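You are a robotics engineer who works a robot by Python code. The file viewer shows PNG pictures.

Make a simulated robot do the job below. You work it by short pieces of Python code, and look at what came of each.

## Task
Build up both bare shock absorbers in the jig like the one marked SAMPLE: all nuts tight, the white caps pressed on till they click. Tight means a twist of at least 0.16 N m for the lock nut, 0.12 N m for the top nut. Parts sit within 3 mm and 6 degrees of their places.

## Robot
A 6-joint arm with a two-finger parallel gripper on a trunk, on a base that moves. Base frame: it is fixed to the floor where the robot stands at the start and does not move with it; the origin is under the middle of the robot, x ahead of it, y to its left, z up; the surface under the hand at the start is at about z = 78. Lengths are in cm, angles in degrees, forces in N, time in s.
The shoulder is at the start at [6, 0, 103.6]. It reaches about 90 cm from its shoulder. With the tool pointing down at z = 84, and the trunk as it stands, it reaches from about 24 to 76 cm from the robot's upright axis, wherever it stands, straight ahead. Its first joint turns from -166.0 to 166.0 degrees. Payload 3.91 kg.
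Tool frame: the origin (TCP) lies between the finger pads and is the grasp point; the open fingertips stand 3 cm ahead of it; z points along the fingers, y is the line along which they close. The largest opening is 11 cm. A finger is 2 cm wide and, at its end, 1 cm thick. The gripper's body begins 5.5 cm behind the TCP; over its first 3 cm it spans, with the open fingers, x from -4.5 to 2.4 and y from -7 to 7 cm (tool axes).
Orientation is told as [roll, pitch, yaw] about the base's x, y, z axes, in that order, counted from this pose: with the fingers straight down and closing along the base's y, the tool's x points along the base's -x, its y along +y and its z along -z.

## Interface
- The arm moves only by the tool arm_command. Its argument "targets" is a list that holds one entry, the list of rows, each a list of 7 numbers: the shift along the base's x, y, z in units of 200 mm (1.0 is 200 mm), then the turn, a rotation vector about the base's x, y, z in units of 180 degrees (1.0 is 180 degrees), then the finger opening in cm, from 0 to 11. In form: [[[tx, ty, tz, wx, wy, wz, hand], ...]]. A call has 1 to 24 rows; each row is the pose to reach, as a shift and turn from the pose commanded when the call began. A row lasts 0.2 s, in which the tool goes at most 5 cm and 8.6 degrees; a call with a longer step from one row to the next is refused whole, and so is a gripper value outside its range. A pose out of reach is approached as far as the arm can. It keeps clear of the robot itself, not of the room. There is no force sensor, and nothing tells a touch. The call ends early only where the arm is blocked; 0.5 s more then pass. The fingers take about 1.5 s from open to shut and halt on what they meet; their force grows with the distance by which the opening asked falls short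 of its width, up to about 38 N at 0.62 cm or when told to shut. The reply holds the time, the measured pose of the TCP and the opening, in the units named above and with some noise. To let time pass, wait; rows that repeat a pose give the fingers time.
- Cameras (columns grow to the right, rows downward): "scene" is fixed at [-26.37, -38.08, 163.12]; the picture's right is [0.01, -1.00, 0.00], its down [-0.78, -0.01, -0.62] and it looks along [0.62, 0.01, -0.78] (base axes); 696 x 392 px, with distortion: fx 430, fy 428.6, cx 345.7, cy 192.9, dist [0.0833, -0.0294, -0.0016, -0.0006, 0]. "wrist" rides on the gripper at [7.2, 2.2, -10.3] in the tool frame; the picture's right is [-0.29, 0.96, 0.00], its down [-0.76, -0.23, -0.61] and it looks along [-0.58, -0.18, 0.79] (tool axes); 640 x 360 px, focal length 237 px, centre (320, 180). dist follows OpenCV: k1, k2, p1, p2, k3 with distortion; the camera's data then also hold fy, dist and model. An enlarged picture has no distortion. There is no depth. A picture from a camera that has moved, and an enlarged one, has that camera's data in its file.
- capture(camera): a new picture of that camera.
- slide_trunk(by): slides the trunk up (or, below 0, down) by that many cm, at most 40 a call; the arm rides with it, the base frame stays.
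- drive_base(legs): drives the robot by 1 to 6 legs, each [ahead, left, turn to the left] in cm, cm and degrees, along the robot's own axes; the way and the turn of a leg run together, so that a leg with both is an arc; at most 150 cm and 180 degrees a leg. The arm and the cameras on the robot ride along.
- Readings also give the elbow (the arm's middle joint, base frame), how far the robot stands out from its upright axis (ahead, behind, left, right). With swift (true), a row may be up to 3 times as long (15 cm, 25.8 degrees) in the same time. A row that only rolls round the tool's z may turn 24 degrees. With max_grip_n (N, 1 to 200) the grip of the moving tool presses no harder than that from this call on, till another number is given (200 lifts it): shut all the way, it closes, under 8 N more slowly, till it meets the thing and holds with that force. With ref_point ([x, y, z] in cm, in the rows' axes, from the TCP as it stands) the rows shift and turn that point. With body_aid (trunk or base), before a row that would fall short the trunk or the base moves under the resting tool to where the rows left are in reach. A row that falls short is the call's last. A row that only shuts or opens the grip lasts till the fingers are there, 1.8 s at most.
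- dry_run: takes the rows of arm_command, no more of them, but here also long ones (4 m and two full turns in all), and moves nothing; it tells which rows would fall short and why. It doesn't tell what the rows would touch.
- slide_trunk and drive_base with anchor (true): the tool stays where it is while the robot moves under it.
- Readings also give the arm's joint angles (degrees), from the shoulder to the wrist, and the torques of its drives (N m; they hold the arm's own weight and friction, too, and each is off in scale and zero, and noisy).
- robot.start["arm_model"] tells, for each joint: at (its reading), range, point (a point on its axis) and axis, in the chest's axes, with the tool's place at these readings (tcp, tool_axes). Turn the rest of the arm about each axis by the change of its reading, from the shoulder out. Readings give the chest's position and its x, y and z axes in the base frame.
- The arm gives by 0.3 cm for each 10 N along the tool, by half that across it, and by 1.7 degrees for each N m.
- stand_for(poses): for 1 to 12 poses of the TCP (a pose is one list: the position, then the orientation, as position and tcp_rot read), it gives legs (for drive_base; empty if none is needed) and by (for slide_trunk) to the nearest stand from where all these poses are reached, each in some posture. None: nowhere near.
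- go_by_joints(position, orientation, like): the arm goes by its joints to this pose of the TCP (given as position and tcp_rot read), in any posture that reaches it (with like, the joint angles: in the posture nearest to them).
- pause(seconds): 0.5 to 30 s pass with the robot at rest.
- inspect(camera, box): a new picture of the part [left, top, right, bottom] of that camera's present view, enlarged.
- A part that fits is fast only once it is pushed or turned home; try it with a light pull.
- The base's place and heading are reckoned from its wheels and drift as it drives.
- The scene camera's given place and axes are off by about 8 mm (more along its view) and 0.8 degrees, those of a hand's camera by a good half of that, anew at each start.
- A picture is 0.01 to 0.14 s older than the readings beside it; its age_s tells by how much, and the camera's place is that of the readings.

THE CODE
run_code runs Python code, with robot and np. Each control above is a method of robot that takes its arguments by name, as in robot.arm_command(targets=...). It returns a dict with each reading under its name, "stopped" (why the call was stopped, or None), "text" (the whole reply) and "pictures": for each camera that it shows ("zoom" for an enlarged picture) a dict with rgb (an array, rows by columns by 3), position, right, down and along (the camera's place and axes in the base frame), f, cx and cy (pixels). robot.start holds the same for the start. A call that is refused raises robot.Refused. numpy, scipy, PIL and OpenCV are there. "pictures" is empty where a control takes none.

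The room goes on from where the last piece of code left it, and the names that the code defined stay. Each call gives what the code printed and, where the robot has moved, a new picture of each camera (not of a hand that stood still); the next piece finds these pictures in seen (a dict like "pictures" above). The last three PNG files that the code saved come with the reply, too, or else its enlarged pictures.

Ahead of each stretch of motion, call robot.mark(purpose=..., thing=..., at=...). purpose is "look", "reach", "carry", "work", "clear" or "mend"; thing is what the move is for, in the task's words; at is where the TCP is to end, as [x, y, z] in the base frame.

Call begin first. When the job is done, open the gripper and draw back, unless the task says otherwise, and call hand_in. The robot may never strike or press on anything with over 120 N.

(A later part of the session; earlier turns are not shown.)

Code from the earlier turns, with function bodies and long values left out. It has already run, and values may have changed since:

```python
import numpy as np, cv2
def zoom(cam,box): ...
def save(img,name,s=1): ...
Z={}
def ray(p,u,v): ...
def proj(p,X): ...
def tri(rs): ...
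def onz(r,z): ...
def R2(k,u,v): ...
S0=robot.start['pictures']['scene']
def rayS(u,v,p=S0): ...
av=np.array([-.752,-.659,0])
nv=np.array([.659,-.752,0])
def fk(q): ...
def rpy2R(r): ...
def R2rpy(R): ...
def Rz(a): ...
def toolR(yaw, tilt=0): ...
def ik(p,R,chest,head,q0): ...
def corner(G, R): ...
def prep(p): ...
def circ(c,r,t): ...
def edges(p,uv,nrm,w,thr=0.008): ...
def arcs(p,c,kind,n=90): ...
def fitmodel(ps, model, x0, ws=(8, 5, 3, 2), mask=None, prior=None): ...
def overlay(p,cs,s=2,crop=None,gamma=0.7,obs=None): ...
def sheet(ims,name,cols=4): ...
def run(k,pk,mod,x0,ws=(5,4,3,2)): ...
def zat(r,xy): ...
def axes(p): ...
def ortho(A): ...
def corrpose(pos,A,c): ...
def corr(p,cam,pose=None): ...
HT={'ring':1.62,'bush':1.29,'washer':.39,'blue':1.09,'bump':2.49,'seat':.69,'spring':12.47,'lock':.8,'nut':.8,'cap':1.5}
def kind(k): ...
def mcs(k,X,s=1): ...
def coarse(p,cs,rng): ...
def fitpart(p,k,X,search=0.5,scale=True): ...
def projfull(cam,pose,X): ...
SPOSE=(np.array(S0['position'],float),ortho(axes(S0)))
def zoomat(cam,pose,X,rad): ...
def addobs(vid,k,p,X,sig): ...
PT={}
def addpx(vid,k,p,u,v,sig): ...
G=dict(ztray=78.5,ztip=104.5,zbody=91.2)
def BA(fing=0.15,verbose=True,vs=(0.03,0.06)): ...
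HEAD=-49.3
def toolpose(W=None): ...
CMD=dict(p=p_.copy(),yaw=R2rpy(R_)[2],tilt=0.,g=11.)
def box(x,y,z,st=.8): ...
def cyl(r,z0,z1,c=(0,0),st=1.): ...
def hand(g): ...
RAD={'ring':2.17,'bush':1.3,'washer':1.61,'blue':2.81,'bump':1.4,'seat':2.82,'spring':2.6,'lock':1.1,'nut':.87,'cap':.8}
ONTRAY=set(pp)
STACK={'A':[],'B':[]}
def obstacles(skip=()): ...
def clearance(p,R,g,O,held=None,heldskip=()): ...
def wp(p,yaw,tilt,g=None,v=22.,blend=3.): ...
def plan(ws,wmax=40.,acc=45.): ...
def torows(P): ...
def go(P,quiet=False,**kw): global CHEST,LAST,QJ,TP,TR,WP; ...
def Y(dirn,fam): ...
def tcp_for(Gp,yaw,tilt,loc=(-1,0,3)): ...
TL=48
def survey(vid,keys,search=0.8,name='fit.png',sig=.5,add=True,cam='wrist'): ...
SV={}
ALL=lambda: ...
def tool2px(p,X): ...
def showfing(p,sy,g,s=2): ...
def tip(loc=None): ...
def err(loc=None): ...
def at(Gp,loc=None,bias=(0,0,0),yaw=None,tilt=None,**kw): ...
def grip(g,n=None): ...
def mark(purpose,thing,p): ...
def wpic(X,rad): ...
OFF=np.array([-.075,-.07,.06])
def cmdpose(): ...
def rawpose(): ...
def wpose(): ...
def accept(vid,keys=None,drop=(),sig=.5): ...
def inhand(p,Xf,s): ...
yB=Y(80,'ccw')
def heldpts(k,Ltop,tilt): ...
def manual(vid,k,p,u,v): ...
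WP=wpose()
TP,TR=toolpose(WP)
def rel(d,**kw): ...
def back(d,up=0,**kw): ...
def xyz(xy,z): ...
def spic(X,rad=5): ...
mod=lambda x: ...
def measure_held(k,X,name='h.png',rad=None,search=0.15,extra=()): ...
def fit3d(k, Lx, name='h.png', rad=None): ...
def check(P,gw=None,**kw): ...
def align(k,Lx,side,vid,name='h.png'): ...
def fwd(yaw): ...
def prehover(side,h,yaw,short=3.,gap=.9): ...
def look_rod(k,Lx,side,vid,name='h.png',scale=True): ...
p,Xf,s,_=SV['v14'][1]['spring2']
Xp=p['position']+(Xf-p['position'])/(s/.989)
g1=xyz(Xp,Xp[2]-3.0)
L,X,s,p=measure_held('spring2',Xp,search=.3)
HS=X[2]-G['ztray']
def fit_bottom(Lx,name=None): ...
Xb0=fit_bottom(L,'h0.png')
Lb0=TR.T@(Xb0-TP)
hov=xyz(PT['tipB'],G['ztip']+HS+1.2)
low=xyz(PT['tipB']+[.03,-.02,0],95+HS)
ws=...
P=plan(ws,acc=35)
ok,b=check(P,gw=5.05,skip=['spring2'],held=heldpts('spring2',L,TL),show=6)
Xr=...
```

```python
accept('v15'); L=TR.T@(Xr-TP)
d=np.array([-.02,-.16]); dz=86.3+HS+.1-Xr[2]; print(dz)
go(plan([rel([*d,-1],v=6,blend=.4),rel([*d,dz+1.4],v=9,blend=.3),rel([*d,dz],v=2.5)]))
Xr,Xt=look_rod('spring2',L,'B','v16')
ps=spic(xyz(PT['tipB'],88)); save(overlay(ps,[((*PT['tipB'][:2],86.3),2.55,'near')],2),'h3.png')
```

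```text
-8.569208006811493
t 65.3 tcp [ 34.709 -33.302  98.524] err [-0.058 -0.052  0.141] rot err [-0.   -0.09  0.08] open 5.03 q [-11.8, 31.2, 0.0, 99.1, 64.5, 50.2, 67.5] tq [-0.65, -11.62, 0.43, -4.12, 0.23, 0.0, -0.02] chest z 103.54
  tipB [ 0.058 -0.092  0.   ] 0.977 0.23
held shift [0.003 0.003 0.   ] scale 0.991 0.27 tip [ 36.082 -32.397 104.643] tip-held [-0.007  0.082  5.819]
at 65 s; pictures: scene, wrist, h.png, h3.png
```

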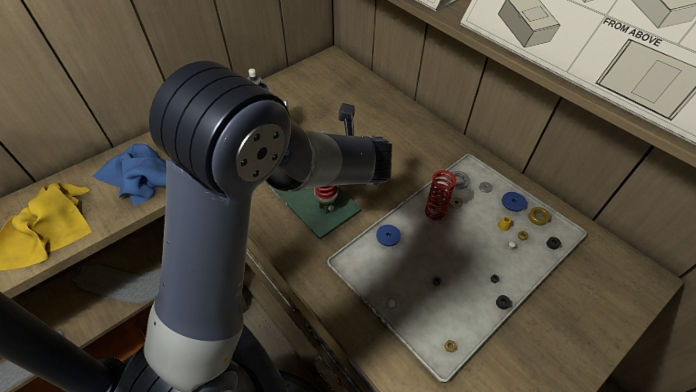

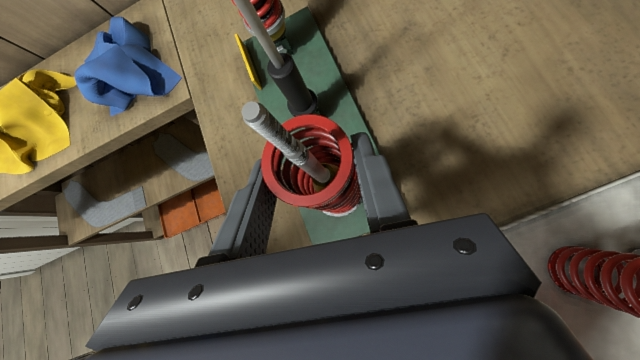

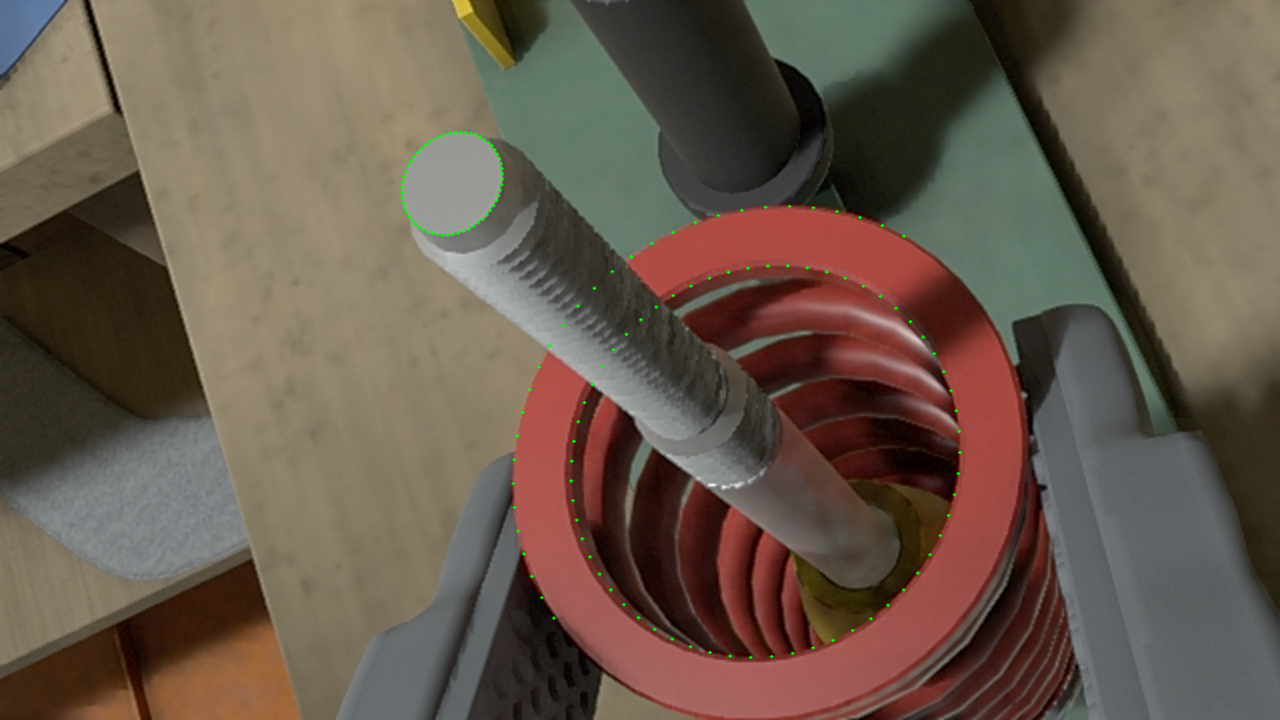

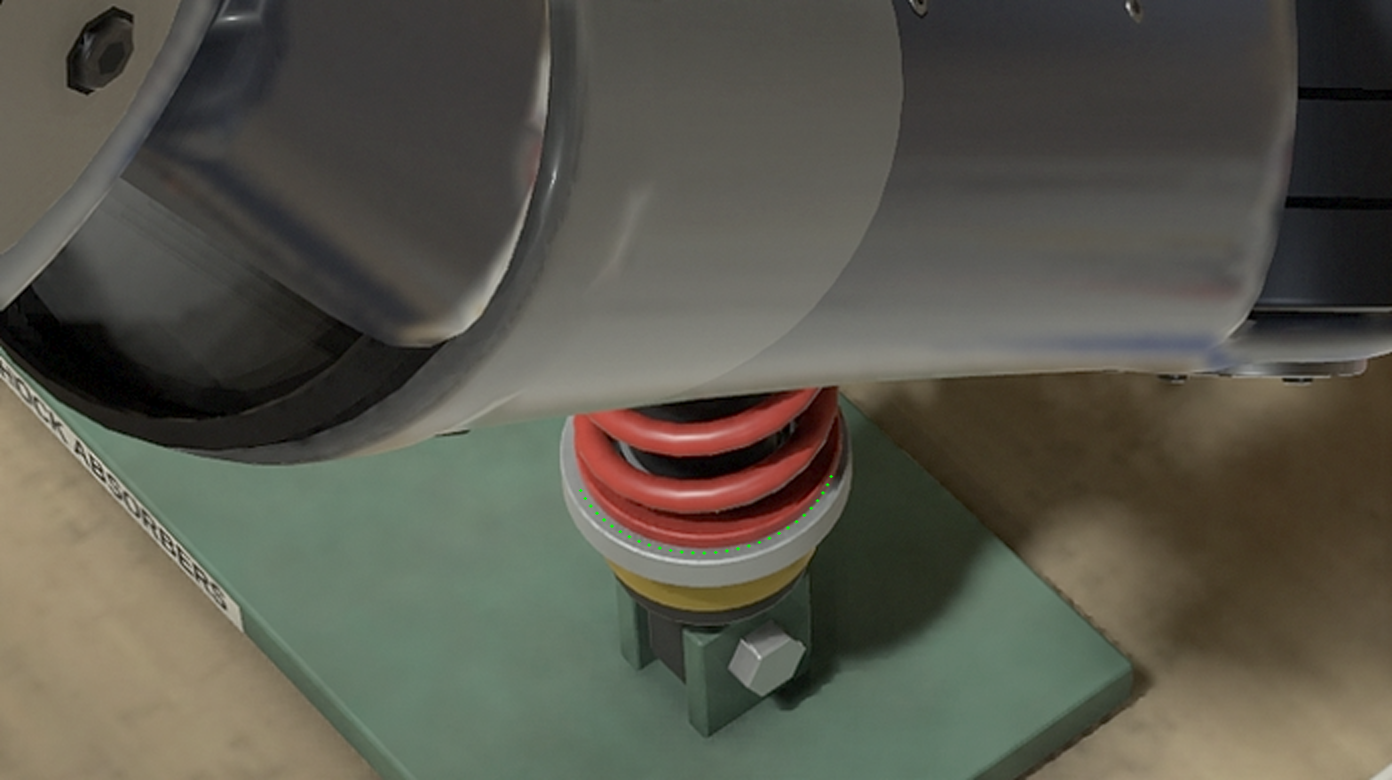

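```python
mark('clear','red spring',back(6,3)['p'])
grip(6.8); STACK['B']=[(2.8,86.3),(2.6,98.9)]
TD=np.array([0,0,3.])
g1=xyz(PT['blue1'],G['ztray']+.2); y1=HEAD-30
ws=[back(6.5,1.5,g=7.2,blend=3),at(g1+[0,0,13]+2.5*av,TD,yaw=y1-25,tilt=14,blend=8),at(g1+[0,0,3.5],TD,yaw=y1,tilt=0,bias=OFF,v=15)]
P=plan(ws); ok,b=check(P,show=6)
if ok and min(b.values())>.4:
    mark('reach','blue plate',g1+[0,0,3]); go(P)
    survey('v17',['blue1','washer2','nut1'],search=.4)
    ps=spic(xyz(PT['tipB'],99)); x,res,_=fitmodel(ps,lambda x:mcs('spring',(PT['tipB'][0],x[0],x[1])),[PT['tipB'][1],98.8],ws=(5,3,2)); print('spring top',x,res); save(overlay(ps,mcs('spring',(PT['tipB'][0],*x)),2),'h2.png')
```

```text
t 66.1 tcp [ 34.666 -33.241  98.436] err [-0.1    0.009  0.053] rot err [ 0.11 -0.05  0.07] open 6.85 q [-11.8, 31.3, 0.0, 99.3, 64.7, 50.0, 67.2] tq [-0.31, -13.7, 0.32, -4.87, 0.58, 0.4, 0.01] chest z 103.53
16 rows; ik ok True q end [-11.  49.   0.  81.  -0.  50.  41.] min j4 74.0 min j6 50.0 j7 41.0 67.0 max dq 8.0
  clear: [(('fing', 'stackB'), np.float64(0.7)), (('fing', 'blue1'), np.float64(2.6)), (('fing', 'rodB'), np.float64(2.8)), (('fing', 'tray'), np.float64(3.6)), (('cam', 'stackB'), np.float64(3.7)), (('body', 'rodB'), np.float64(4.3))]
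t 70.3 tcp [ 28.528 -46.863  85.238] err [-0.19  -0.004  0.041] rot err [-0.05  0.04  0.  ] open 7.23 q [-11.5, 48.6, 0.0, 81.8, -0.1, 49.5, 41.5] tq [-0.35, -18.45, 0.39, -4.37, 0.05, -0.01, -0.05] chest z 103.53
  blue1 [-0.046 -0.034  0.   ] 0.99 0.2
  washer2 [-0.152 -0.584  0.   ] 0.987 0.6
  nut1 [0.492 0.268 0.   ] 0.992 0.42
spring top [-32.269  98.888] 0.702223383168483
at 70 s; pictures: scene, wrist, fit.png, h2.png
```

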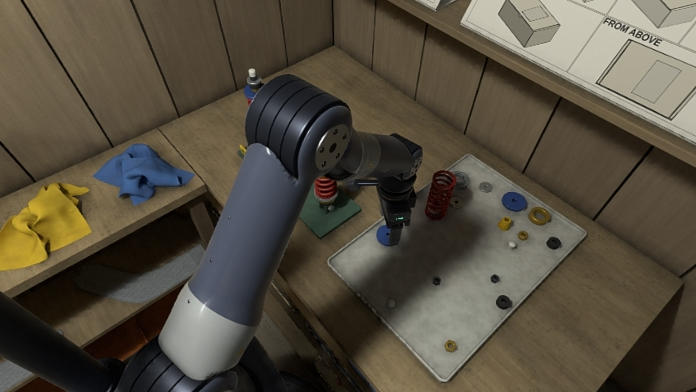

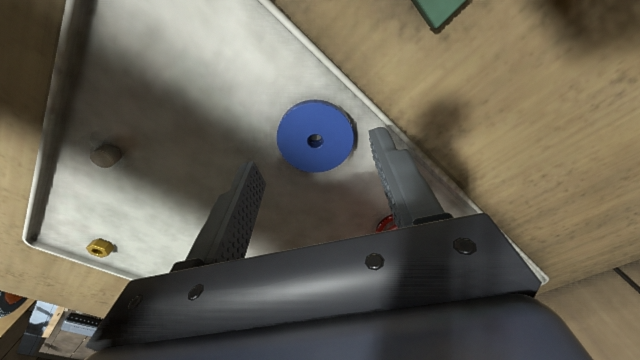

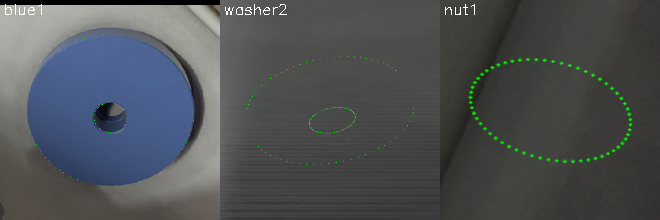

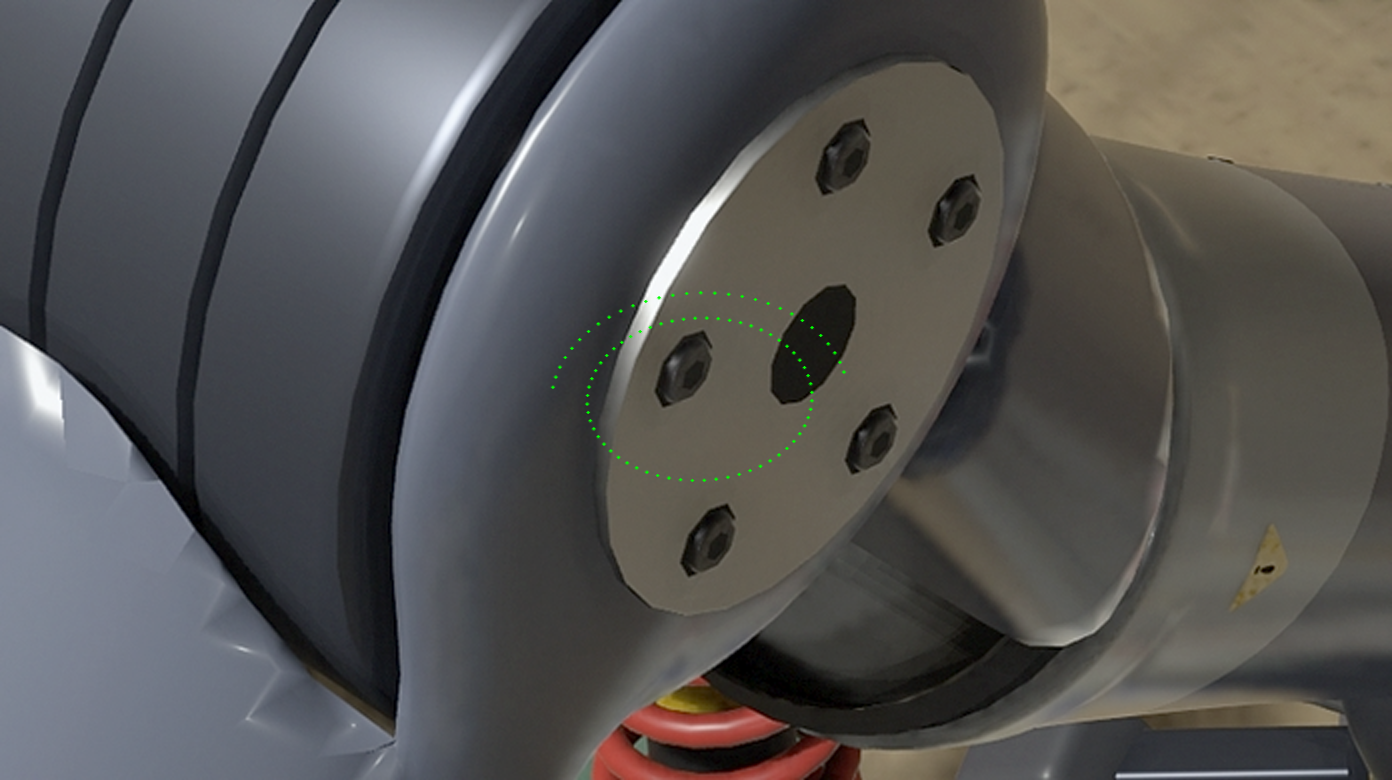

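```python
accept('v17',['blue1'])
Sc=corr(S0,'scene',SPOSE)
Wc=corr(robot.capture(camera='wrist')['pictures']['wrist'],'wrist',WP)
for z in (78.6,79.3,80):
    C=[onz(rayS(u,v,Sc),z) for u,v in [(327,262),(467,153),(589,233),(445,383)]]
    print(z,[(round(c@av,1),round(c@nv,1)) for c in C],[(round(c@av,1),round(c@nv,1)) for c in [onz(ray(Wc,*uv),z) for uv in [(270,7),(370,108),(545,283),(24,242)]]])
Xp=SV['v17'][1]['blue1'][1]; print('blue',Xp@av,Xp@nv)
R=toolR(y1,0)
for g in (7.2,6.6):
    F=np.array([R@[sx,sy*(g/2+1),3] for sx in(-1,1) for sy in(-1,1)])+xyz(Xp,81.7); print(g,(F@av).round(1))
p=wpic(xyz(Xp,79)-4*av,4); save(((p['rgb']/255.)**.7*255).astype(np.uint8),'h.png',2)
```

```text
78.6 [(np.float64(5.5), np.float64(39.2)), (np.float64(3.4), np.float64(89.0)), (np.float64(37.9), np.float64(90.3)), (np.float64(39.1), np.float64(40.3))] [(np.float64(5.4), np.float64(47.0)), (np.float64(5.3), np.float64(55.6)), (np.float64(4.8), np.float64(90.4)), (np.float64(40.3), np.float64(39.6))]
79.3 [(np.float64(5.8), np.float64(38.9)), (np.float64(3.7), np.float64(88.4)), (np.float64(38.0), np.float64(89.6)), (np.float64(39.1), np.float64(40.0))] [(np.float64(5.3), np.float64(47.1)), (np.float64(5.2), np.float64(55.3)), (np.float64(4.8), np.float64(88.6)), (np.float64(38.7), np.float64(40.0))]
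80 [(np.float64(6.1), np.float64(38.7)), (np.float64(4.1), np.float64(87.7)), (np.float64(38.0), np.float64(89.0)), (np.float64(39.2), np.float64(39.8))] [(np.float64(5.2), np.float64(47.2)), (np.float64(5.1), np.float64(55.0)), (np.float64(4.7), np.float64(86.8)), (np.float64(37.2), np.float64(40.4))]
blue 9.443330554820559 54.162759845620485
7.2 [13.9  6.  12.9  5. ]
6.6 [13.7  6.2 12.6  5.2]
at 70 s; pictures: h.png
```

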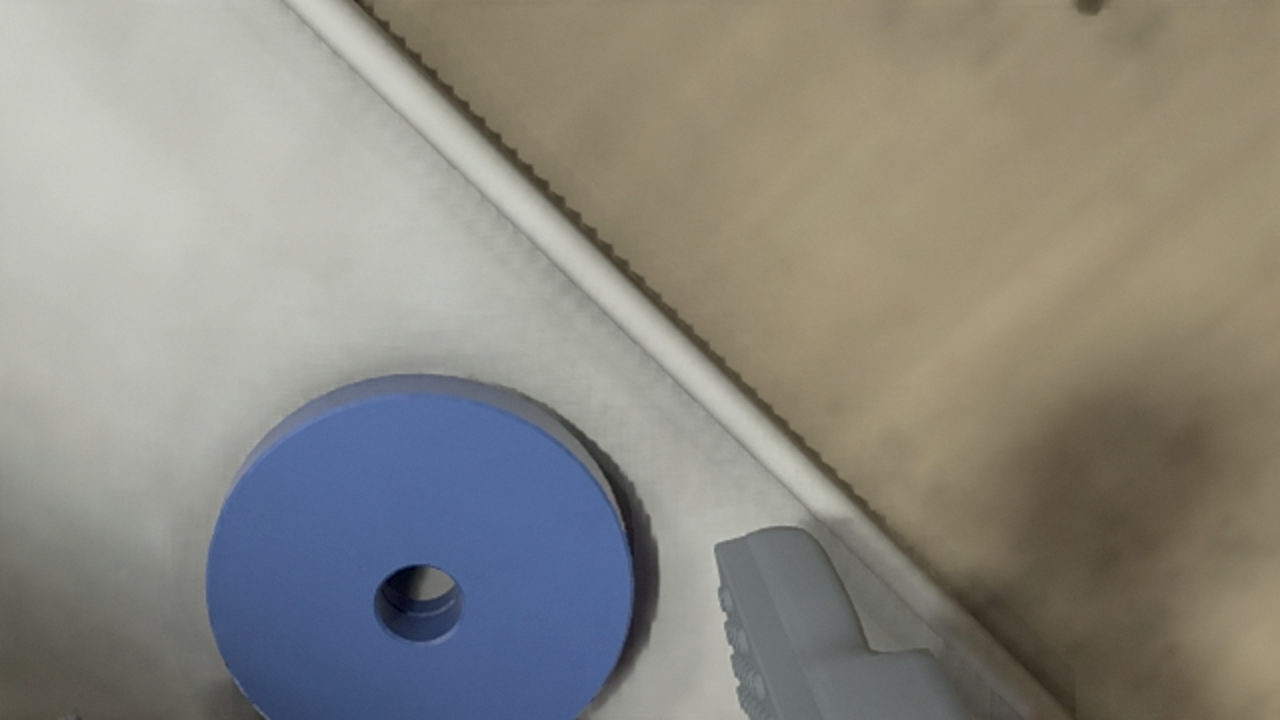

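```python
y1=HEAD-52; g1=xyz(Xp,G['ztray']+.25)
go(plan([at(g1+[0,0,1.5],TD,yaw=y1,bias=OFF,g=6.6,v=7,blend=.6),at(g1,TD,yaw=y1,bias=OFF,v=6)])); print('tips',tip(TD)-g1)
grip(0,15)
L,X,s,p=measure_held('blue1',Xp,search=.3); print('part-tips',X-tip(TD))
```

```text
t 72.2 tcp [ 28.565 -46.946  81.711] err [-0.108 -0.052 -0.036] rot err [ 0.01 -0.05 -0.04] open 6.71 q [-11.3, 52.8, 0.0, 81.6, 0.2, 45.5, 63.3] tq [-0.55, -18.71, 0.44, -4.18, 0.01, -0.01, -0.05] chest z 103.53
tips [-0.03   0.018 -0.096]
t 73.3 tcp [ 28.569 -46.979  81.783] err [-0.104 -0.085  0.036] rot err [ 0.02  0.06 -0.02] open 5.43 q [-11.3, 52.8, 0.0, 81.5, 0.0, 45.8, 63.4] tq [-0.92, -17.98, 0.36, -3.34, 0.17, 0.12, -0.03] chest z 103.53
blue1 held: in tool [0.137 0.01  2.118] world [ 28.604 -46.846  79.665] scale 0.988 res 0.21
part-tips [0.038 0.132 0.882]
at 73 s; pictures: scene, wrist, h.png
```

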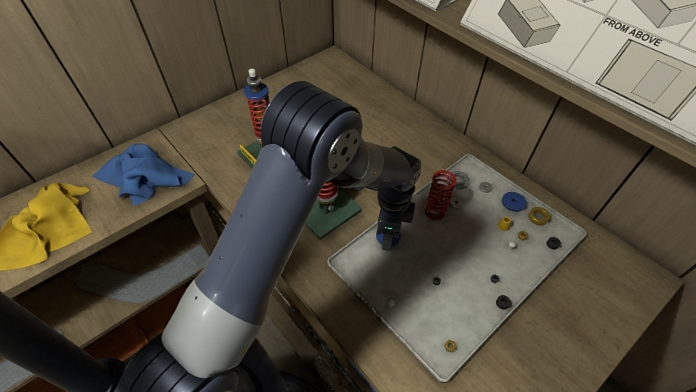

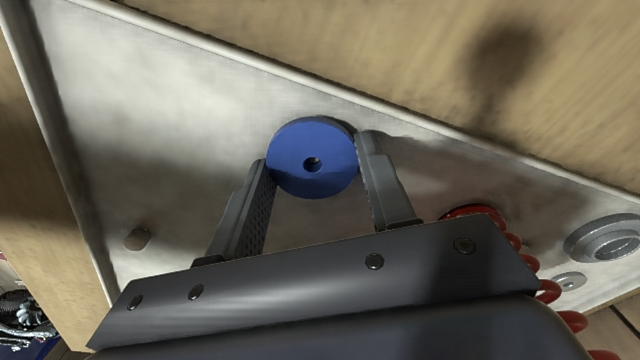

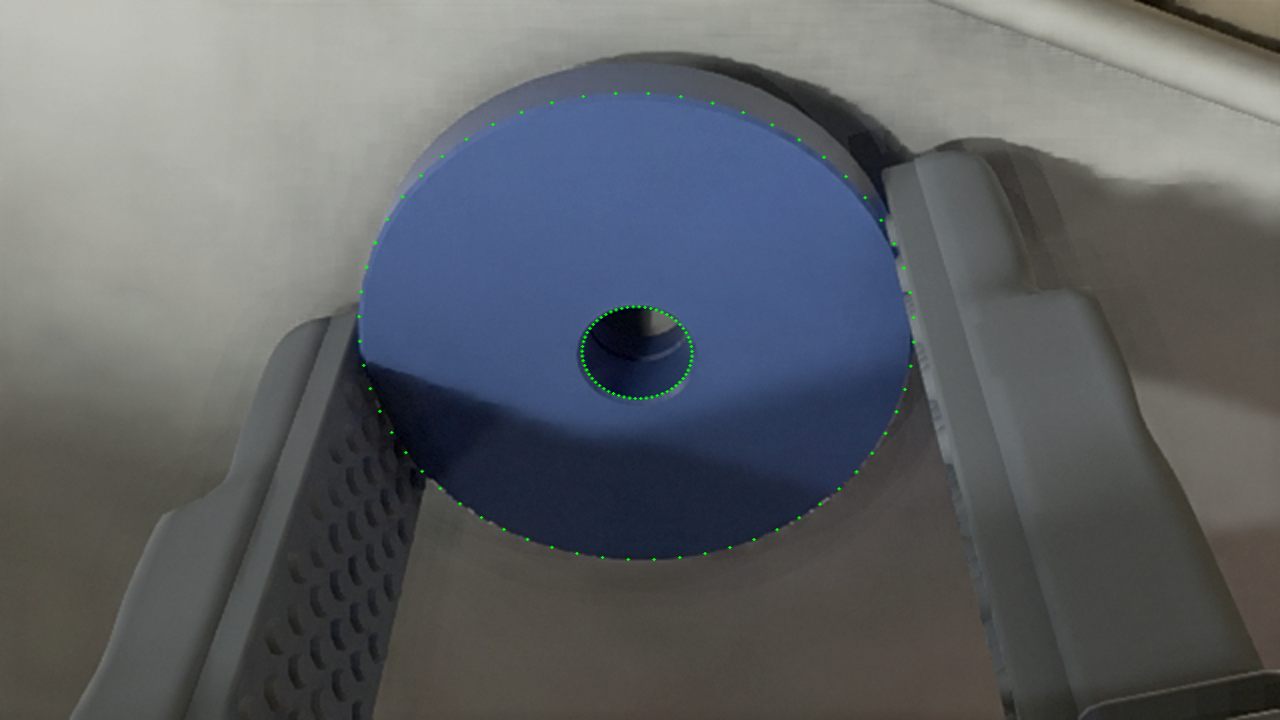

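```python
y2=HEAD+70
ph=prehover('B',1.09,y2,short=4.5,gap=1.0)
ws=[at(X+[0,0,8],L,yaw=y1+15,v=16,blend=5),at(ph+[0,0,.6]-3*fwd(y2)+[0,-3,0],L,yaw=y2-12,blend=4),at(ph,L,yaw=y2,bias=OFF,v=12)]
P=plan(ws); ok,b=check(P,gw=5.45,skip=['blue1'],held=heldpts('blue1',L,0),show=6)
def look_rod(k,Lx,side,vid,name='h.png',scale=True,rad=2.6):
    X=tip(Lx); p=wpic(X,RAD[kind(k)]+.5)
    Xr,sr,rr=fitpart(p,k,X,search=.1,scale=scale)
    survey(vid,['tip'+side],search=.25,name=None); pt,Xt,st,rt=SV[vid][1]['tip'+side]
    Xs=pt['position']+(Xt-pt['position'])/(st/.997)
    print('held shift',Xr-X,'scale',round(sr,3),round(rr,2),'tip',Xt,'tip-held',Xt-Xr,'by scale',Xs-Xr)
    p=wpic((X+PT['tip'+side])/2,rad); save(overlay(p,mcs(k,Xr,sr)+mcs('tip',Xt,st),2),name); return Xr,Xt
if ok and min(b.values())>.4:
    mark('carry','blue plate',at(xyz(PT['tipB'],99.6),L,yaw=y2)['p']); go(P); ONTRAY.discard('blue1')
    Xr,Xt=look_rod('blue1',L,'B','v18',rad=3.5)
    ps=spic(xyz(PT['tipB'],102)); save(overlay(ps,mcs('blue',Xr)+mcs('tip',PT['tipB'])+mcs('spring',xyz(PT['tipB'],98.8)),2),'h2.png')
```

```text
19 rows; ik ok True q end [-34.  36.   0.  58.   0.  86. -36.] min j4 50.0 min j6 46.0 j7 -36.0 63.0 max dq 7.0
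  clear: [(('held', 'stackB'), np.float64(0.4)), (('fing', 'stackB'), np.float64(0.7)), (('held', 'tray'), np.float64(0.8)), (('fing', 'tray'), np.float64(1.0)), (('held', 'rodB'), np.float64(1.5)), (('body', 'rodB'), np.float64(1.9))]
at 73 s; pictures: none, as the robot has not moved
```

```python
ws=[at(X+[0,0,14],L,yaw=y1+35,v=20,blend=8),at(ph+[0,0,.8]-2.5*fwd(y2)+[0,-4,0],L,yaw=y2-20,blend=4),at(ph,L,yaw=y2,bias=OFF,v=12)]
P=plan(ws); ok,b=check(P,gw=5.45,skip=['blue1'],held=heldpts('blue1',L,0),show=6)
def clear_ok(b,m=1.): return all(v>m or (k[1]=='tray' and v>.05) for k,v in b.items())
if ok and clear_ok(b):
    mark('carry','blue plate',at(xyz(PT['tipB'],99.6),L,yaw=y2)['p']); go(P); ONTRAY.discard('blue1')
    Xr,Xt=look_rod('blue1',L,'B','v18',rad=3.5)
    ps=spic(xyz(PT['tipB'],102)); save(overlay(ps,mcs('blue',Xr)+mcs('tip',PT['tipB'])+mcs('spring',xyz(PT['tipB'],98.8)),2),'h2.png')
```

```text
19 rows; ik ok True q end [-34.  36.   0.  58.   0.  86. -36.] min j4 51.0 min j6 46.0 j7 -36.0 63.0 max dq 8.0
  clear: [(('held', 'tray'), np.float64(0.6)), (('fing', 'tray'), np.float64(0.8)), (('held', 'rodB'), np.float64(1.5)), (('fing', 'stackB'), np.float64(2.1)), (('held', 'stackB'), np.float64(2.5)), (('fing', 'rodB'), np.float64(2.6))]
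t 77.5 tcp [ 40.408 -30.629 108.82 ] err [-0.033 -0.023  0.029] rot err [-0.1  -0.03 -0.06] open 5.43 q [-34.0, 36.1, 0.0, 57.9, -0.1, 85.9, -36.0] tq [-0.73, -17.67, 0.39, -6.83, -0.07, 0.13, 0.02] chest z 103.53
  tipB [ 0.015 -0.048  0.   ] 0.985 0.23
held shift [0.001 0.001 0.   ] scale 0.988 0.18 tip [ 36.04  -32.353 104.643] tip-held [-4.238 -1.683 -2.059] by scale [-4.194 -1.701 -2.225]
at 78 s; pictures: scene, wrist, h.png, h2.png
```

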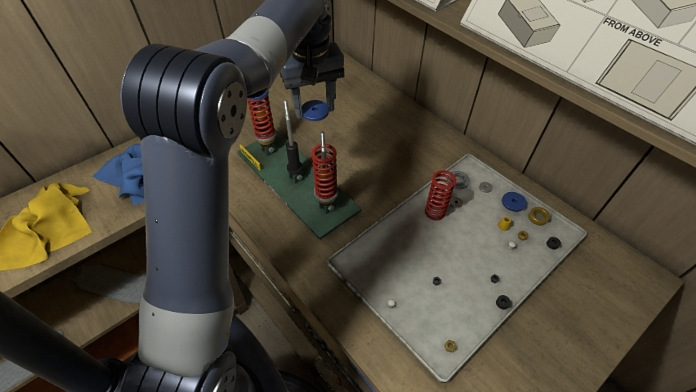

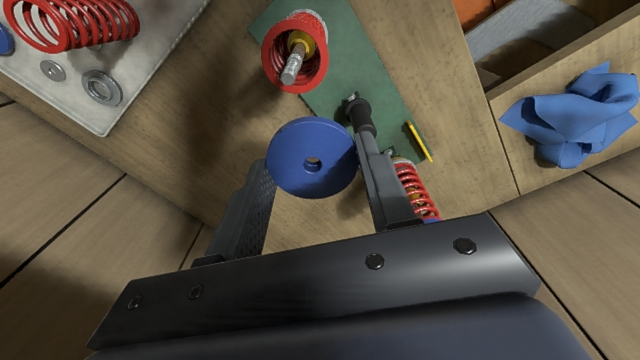

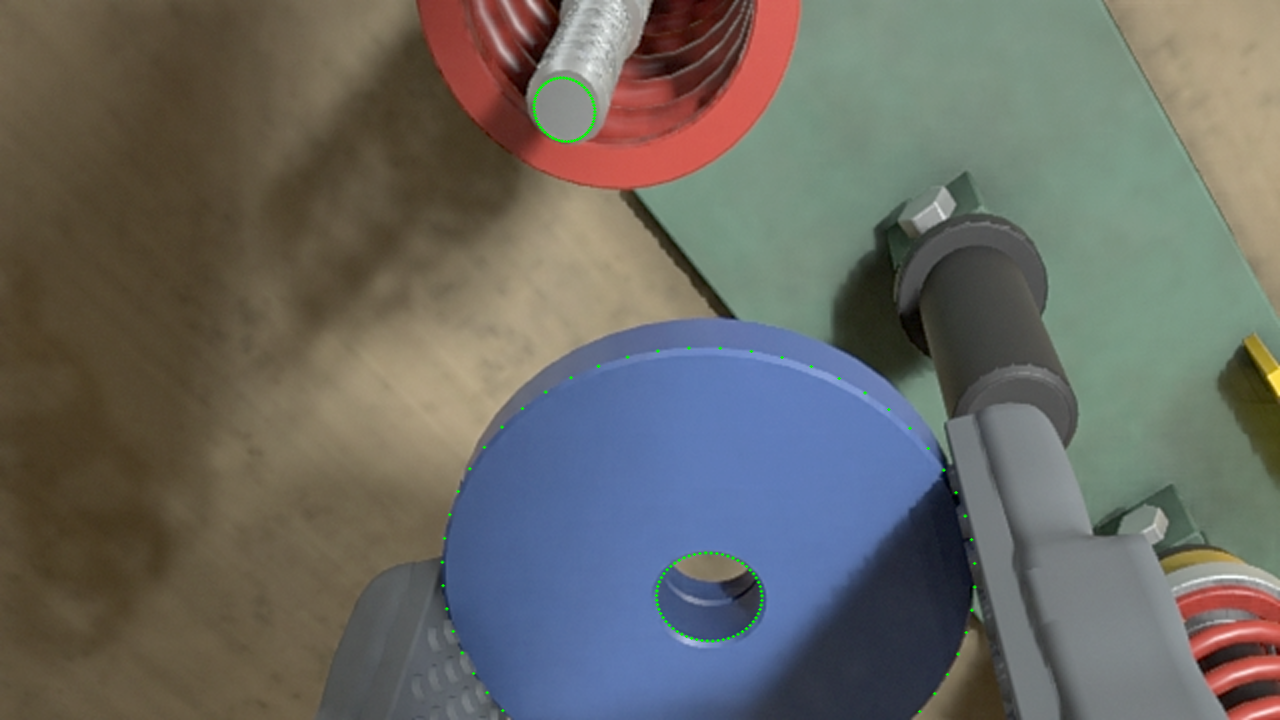

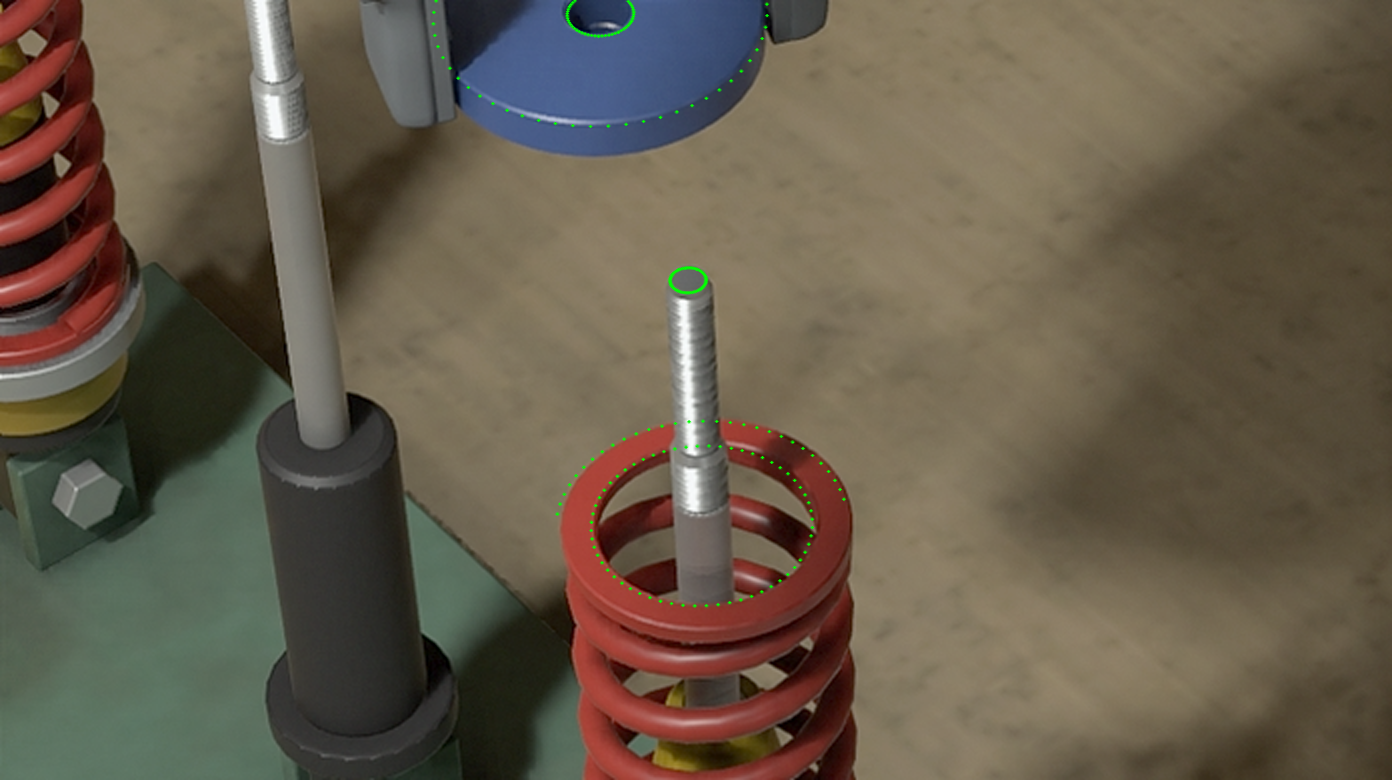

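```python
accept('v18'); survey('v18b',['seat1','washer1'],search=.3,name=None); SV['v18'][1].update(SV['v18b'][1]); accept('v18',['washer1'])
d=np.array([-4.22,-1.69])
go(plan([rel([*d,-.3],v=10,blend=.25),rel([*d,-1.4],v=3,blend=.3),rel([*d,-2.4],v=4)]))
Xr,Xt=look_rod('blue1',L,'B','v19',rad=1.5)
```

```text
seat1 [-0.017  0.216  0.   ] 0.99 0.38
  washer1 [-0.     0.236  0.   ] 0.992 0.26
t 79.3 tcp [ 36.154 -32.39  106.51 ] err [-0.067 -0.094  0.119] rot err [-0.12  0.04 -0.03] open 5.43 q [-30.8, 31.3, 0.0, 69.4, -0.1, 79.2, -39.1] tq [-0.66, -15.44, 0.43, -6.54, -0.03, 0.01, -0.01] chest z 103.53
  tipB [-0.012 -0.124  0.   ] 0.997 0.18
held shift [0.    0.005 0.   ] scale 0.987 0.24 tip [ 36.013 -32.428 104.643] tip-held [-0.008 -0.001  0.25 ] by scale [-0.011 -0.001  0.255]
at 79 s; pictures: scene, wrist, h.png
```

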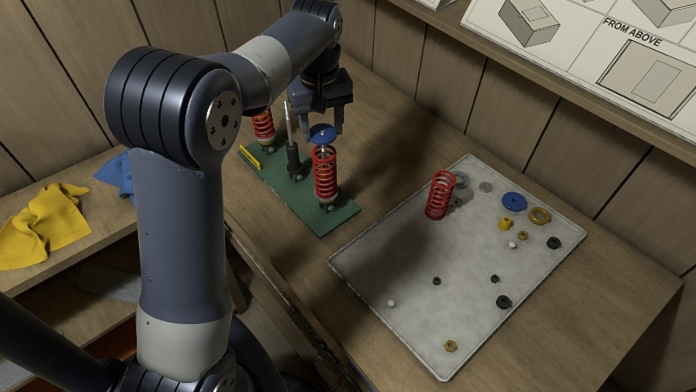

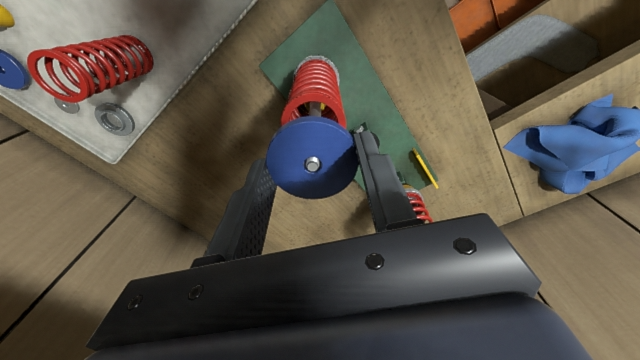

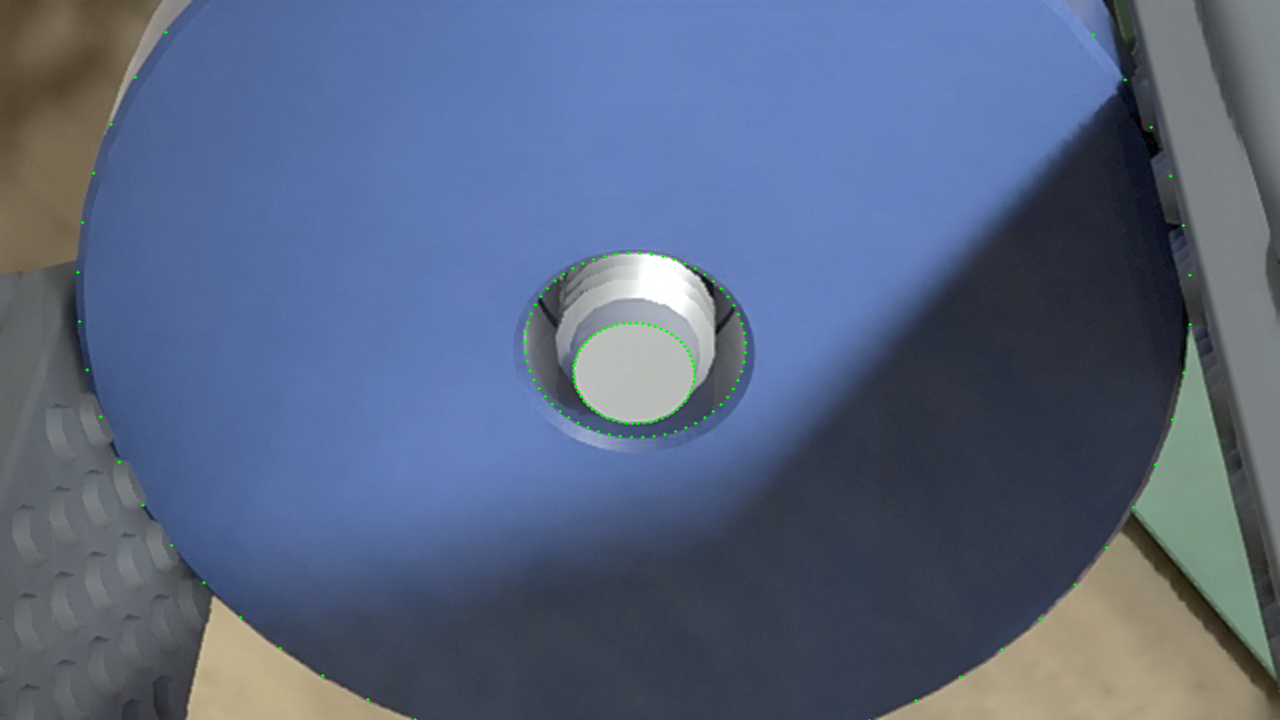

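```python
accept('v19')
go(plan([rel([0,0,-2.3],v=7,blend=.2),rel([0,0,-4.72],v=3)]))
Xr,Xt=look_rod('blue1',L,'B','v20',rad=3); print(Xr)
ps=spic(xyz(PT['tipB'],101)); save(overlay(ps,mcs('blue',xyz(PT['tipB'],99.5)),2),'h2.png')
```

```text
t 81.0 tcp [ 36.173 -32.33  101.728] err [-0.048 -0.034  0.057] rot err [-0.11  0.06 -0.05] open 5.43 q [-30.8, 33.8, 0.0, 74.0, -0.1, 72.1, -39.1] tq [-0.89, -15.57, 0.36, -5.98, 0.04, -0.17, -0.01] chest z 103.53
  tipB [-0.077 -0.068  0.   ] 0.976 0.15
held shift [-0.001  0.001  0.   ] scale 0.987 0.28 tip [ 35.948 -32.373 104.643] tip-held [-0.091 -0.001  5.033] by scale [0.08  0.001 4.881]
[ 36.039 -32.372  99.61 ]
at 81 s; pictures: scene, wrist, h.png, h2.png
```

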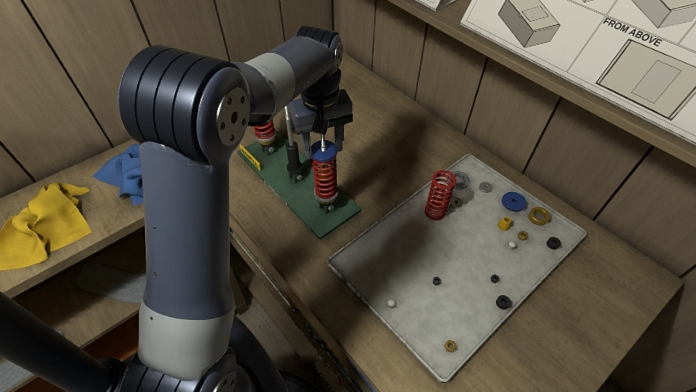

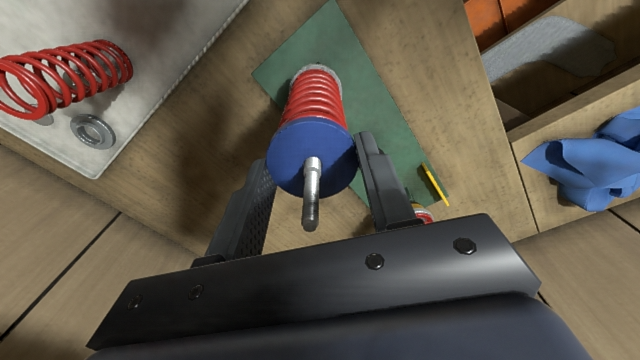

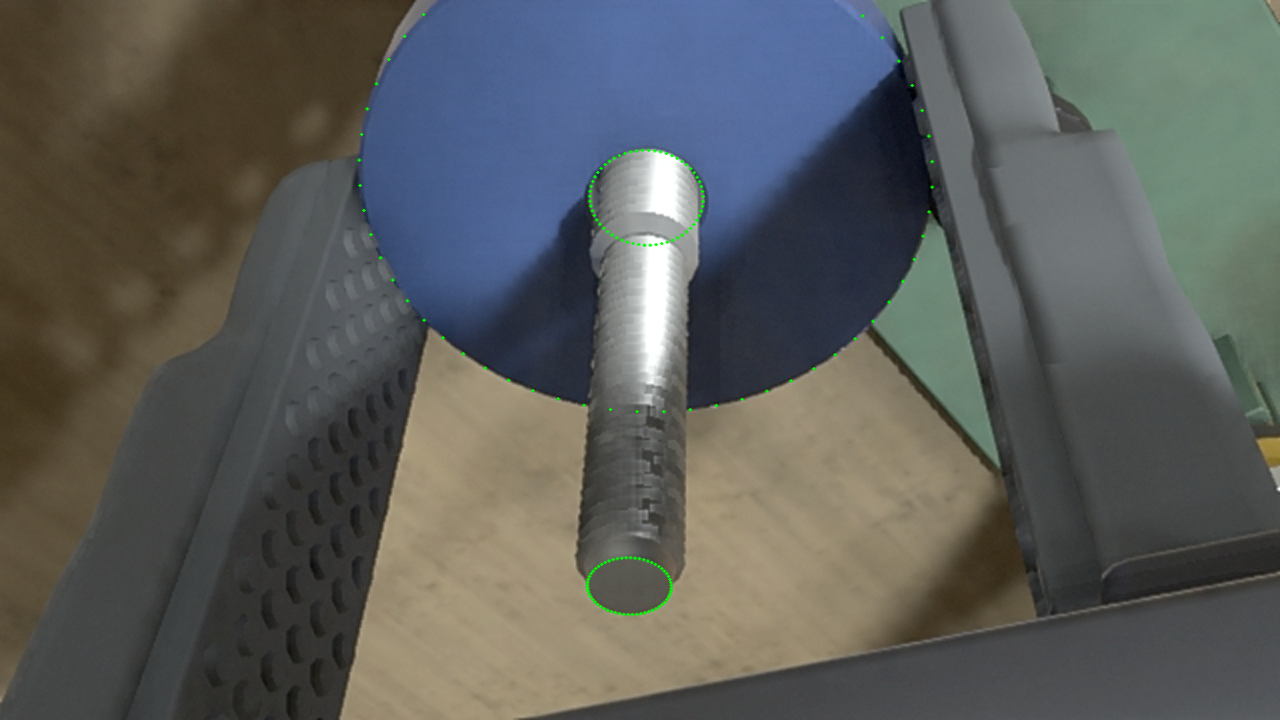

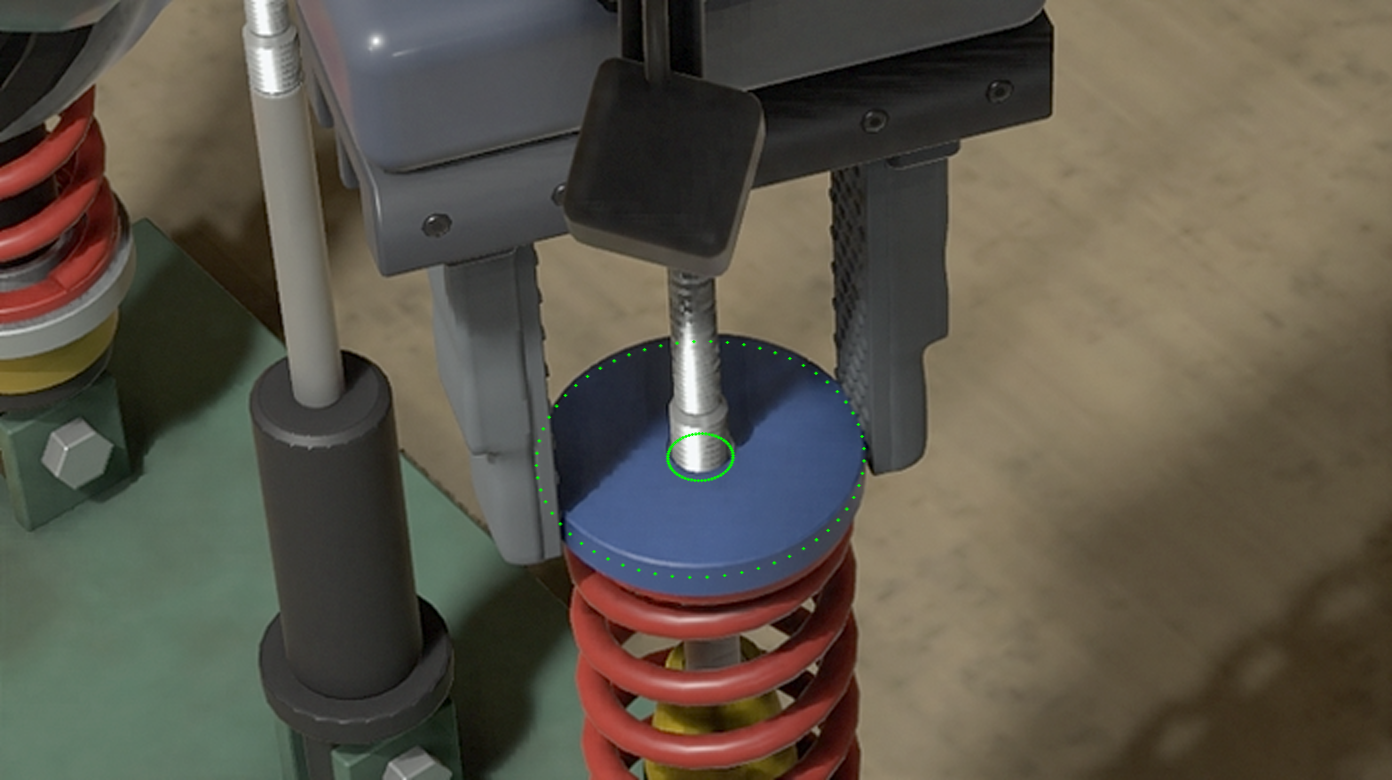

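```python
RIM=[(5.5,39.3),(4.3,88.6),(38.0,89.6),(38.9,40.1)]
def rimclear(W):
    a=W@av;n=W@nv; Q=np.stack([a,n],1); d=np.full(len(W),99.)
    for A_,B_ in zip(RIM,RIM[1:]+RIM[:1]):
        A_=np.array(A_);u=np.array(B_)-A_; t=np.clip((Q-A_)@u/(u@u),0,1); d=np.minimum(d,np.linalg.norm(Q-A_-t[:,None]*u,axis=1)-.3)
    dz=W[:,2]-(G['ztray']+.7); return np.where((d>0)&(dz>0),np.hypot(d,dz),np.maximum(d,dz)).min()
_clearance=clearance
def clearance(p,R,g,O,held=None,heldskip=()):
    out=_clearance(p,R,g,O,held,heldskip); out['fing','rim']=rimclear(hand(g)['fing']@R.T+p); return out
mark('clear','blue plate',CMD['p']+[0,0,3]+4*fwd(y2))
grip(6.6); STACK['B']=[(2.8,99.6)]
y3=76.2; g1=xyz(PT['lock1'],G['ztray']+.15)
ws=[rel(np.array([0,0,2.2])+.5*fwd(y2),blend=1.5),rel(np.array([0,0,2.8])+6*fwd(y2),g=6,blend=3),at(g1+[3,3,9],TD,yaw=y3-6,g=3.6,blend=6),at(g1+[0,0,3.2],TD,yaw=y3,bias=OFF,v=15)]
P=plan(ws); ok,b=check(P,show=6)
if ok and clear_ok(b,.45):
    mark('reach','gold lock nut',g1+[0,0,3]); go(P)
    survey('v21',['lock1','nut1'],search=.3)
    p=wpic(PT['lock1'],1.5); save(overlay(p,mcs('lock',SV['v21'][1]['lock1'][1]),2),'h.png')
    ps=spic(xyz(PT['tipB'],100)); save(overlay(ps,mcs('blue',xyz(PT['tipB'],99.5)),2),'h2.png')
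```

```text
t 81.6 tcp [ 36.219 -32.3   101.745] err [-0.002 -0.005  0.074] rot err [-0.06  0.01 -0.01] open 6.63 q [-30.8, 33.9, 0.0, 74.0, -0.2, 72.1, -39.1] tq [-0.53, -16.23, 0.36, -6.0, -0.02, 0.0, -0.03] chest z 103.53
15 rows; ik ok True q end [  22.   43.    0.   94.   -0.   43. -148.] min j4 74.0 min j6 43.0 j7 -148.0 -39.0 max dq 12.0
  clear: [(('fing', 'stackB'), np.float64(0.4)), (('fing', 'lock1'), np.float64(2.6)), (('fing', 'rodB'), np.float64(2.7)), (('fing', 'rim'), np.float64(2.7)), (('body', 'rodB'), np.float64(3.2)), (('fing', 'tray'), np.float64(3.3))]
at 82 s; pictures: scene, wrist
```

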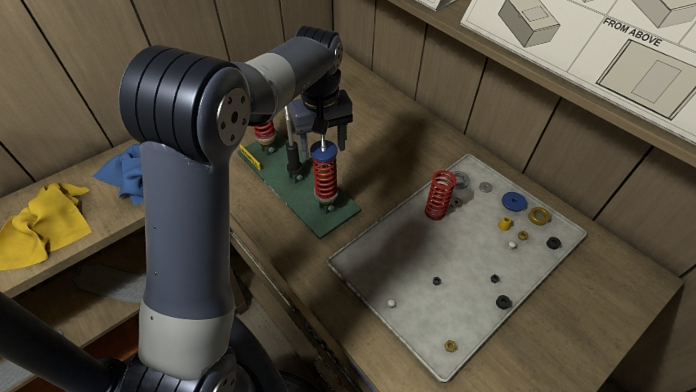

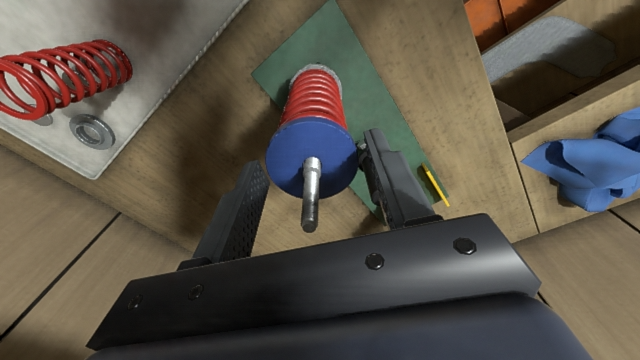

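```python
def height(k,side,z0,p=None,name=None,arcsel=None,xy=None):
    xy=PT['tip'+side][:2] if xy is None else xy
    p=p or spic(xyz(xy,z0)); lat=np.array([p['right'][0],p['right'][1]])
    def mod(x):
        cs=mcs(k,xyz(xy+x[1]*lat,x[0])); return cs if arcsel is None else [((c[0],c[1],x[0]+dz),r,kd) for c,_,_ in cs[:1] for dz,r,kd in arcsel]
    x,res,_=fitmodel(p,mod,[z0,0],ws=(5,3,2)); print(k,side,'z',x.round(2),round(res,2))
    if name: save(overlay(p,mod(x),2),name)
    return x[0]
BL=[(0,2.8,(-70,70)),(-.72,2.8,'near')]
zb=height('blue','B',99.7,arcsel=BL,name='h2.png')
SAMP=2*PT['tipA'][:2]-PT['tipB'][:2]
height('blue','S',99.7,p=corr(Z['s1'],'scene',SPOSE),arcsel=BL,xy=SAMP)
mark('reach','gold lock nut',g1+[0,0,3]); go(P)
survey('v21',['lock1'],search=.3,name=None)
p=wpic(PT['lock1'],1.5); save(overlay(p,mcs('lock',SV['v21'][1]['lock1'][1]),2),'h.png')
```

```text
blue B z [99.71  0.03] 0.21
blue S z [99.71  0.01] 0.33
t 86.0 tcp [  3.585 -57.682  84.72 ] err [-0.24   0.105 -0.127] rot err [ 0.28  0.03 -0.14] open 3.62 q [22.0, 43.3, 0.0, 94.2, 0.0, 42.7, -147.4] tq [-0.61, -15.78, 0.4, -3.78, -0.03, 0.0, 0.0] chest z 103.53
  lock1 [-0.053  0.029  0.   ] 0.982 0.22
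at 86 s; pictures: scene, wrist, h2.png, h.png
```

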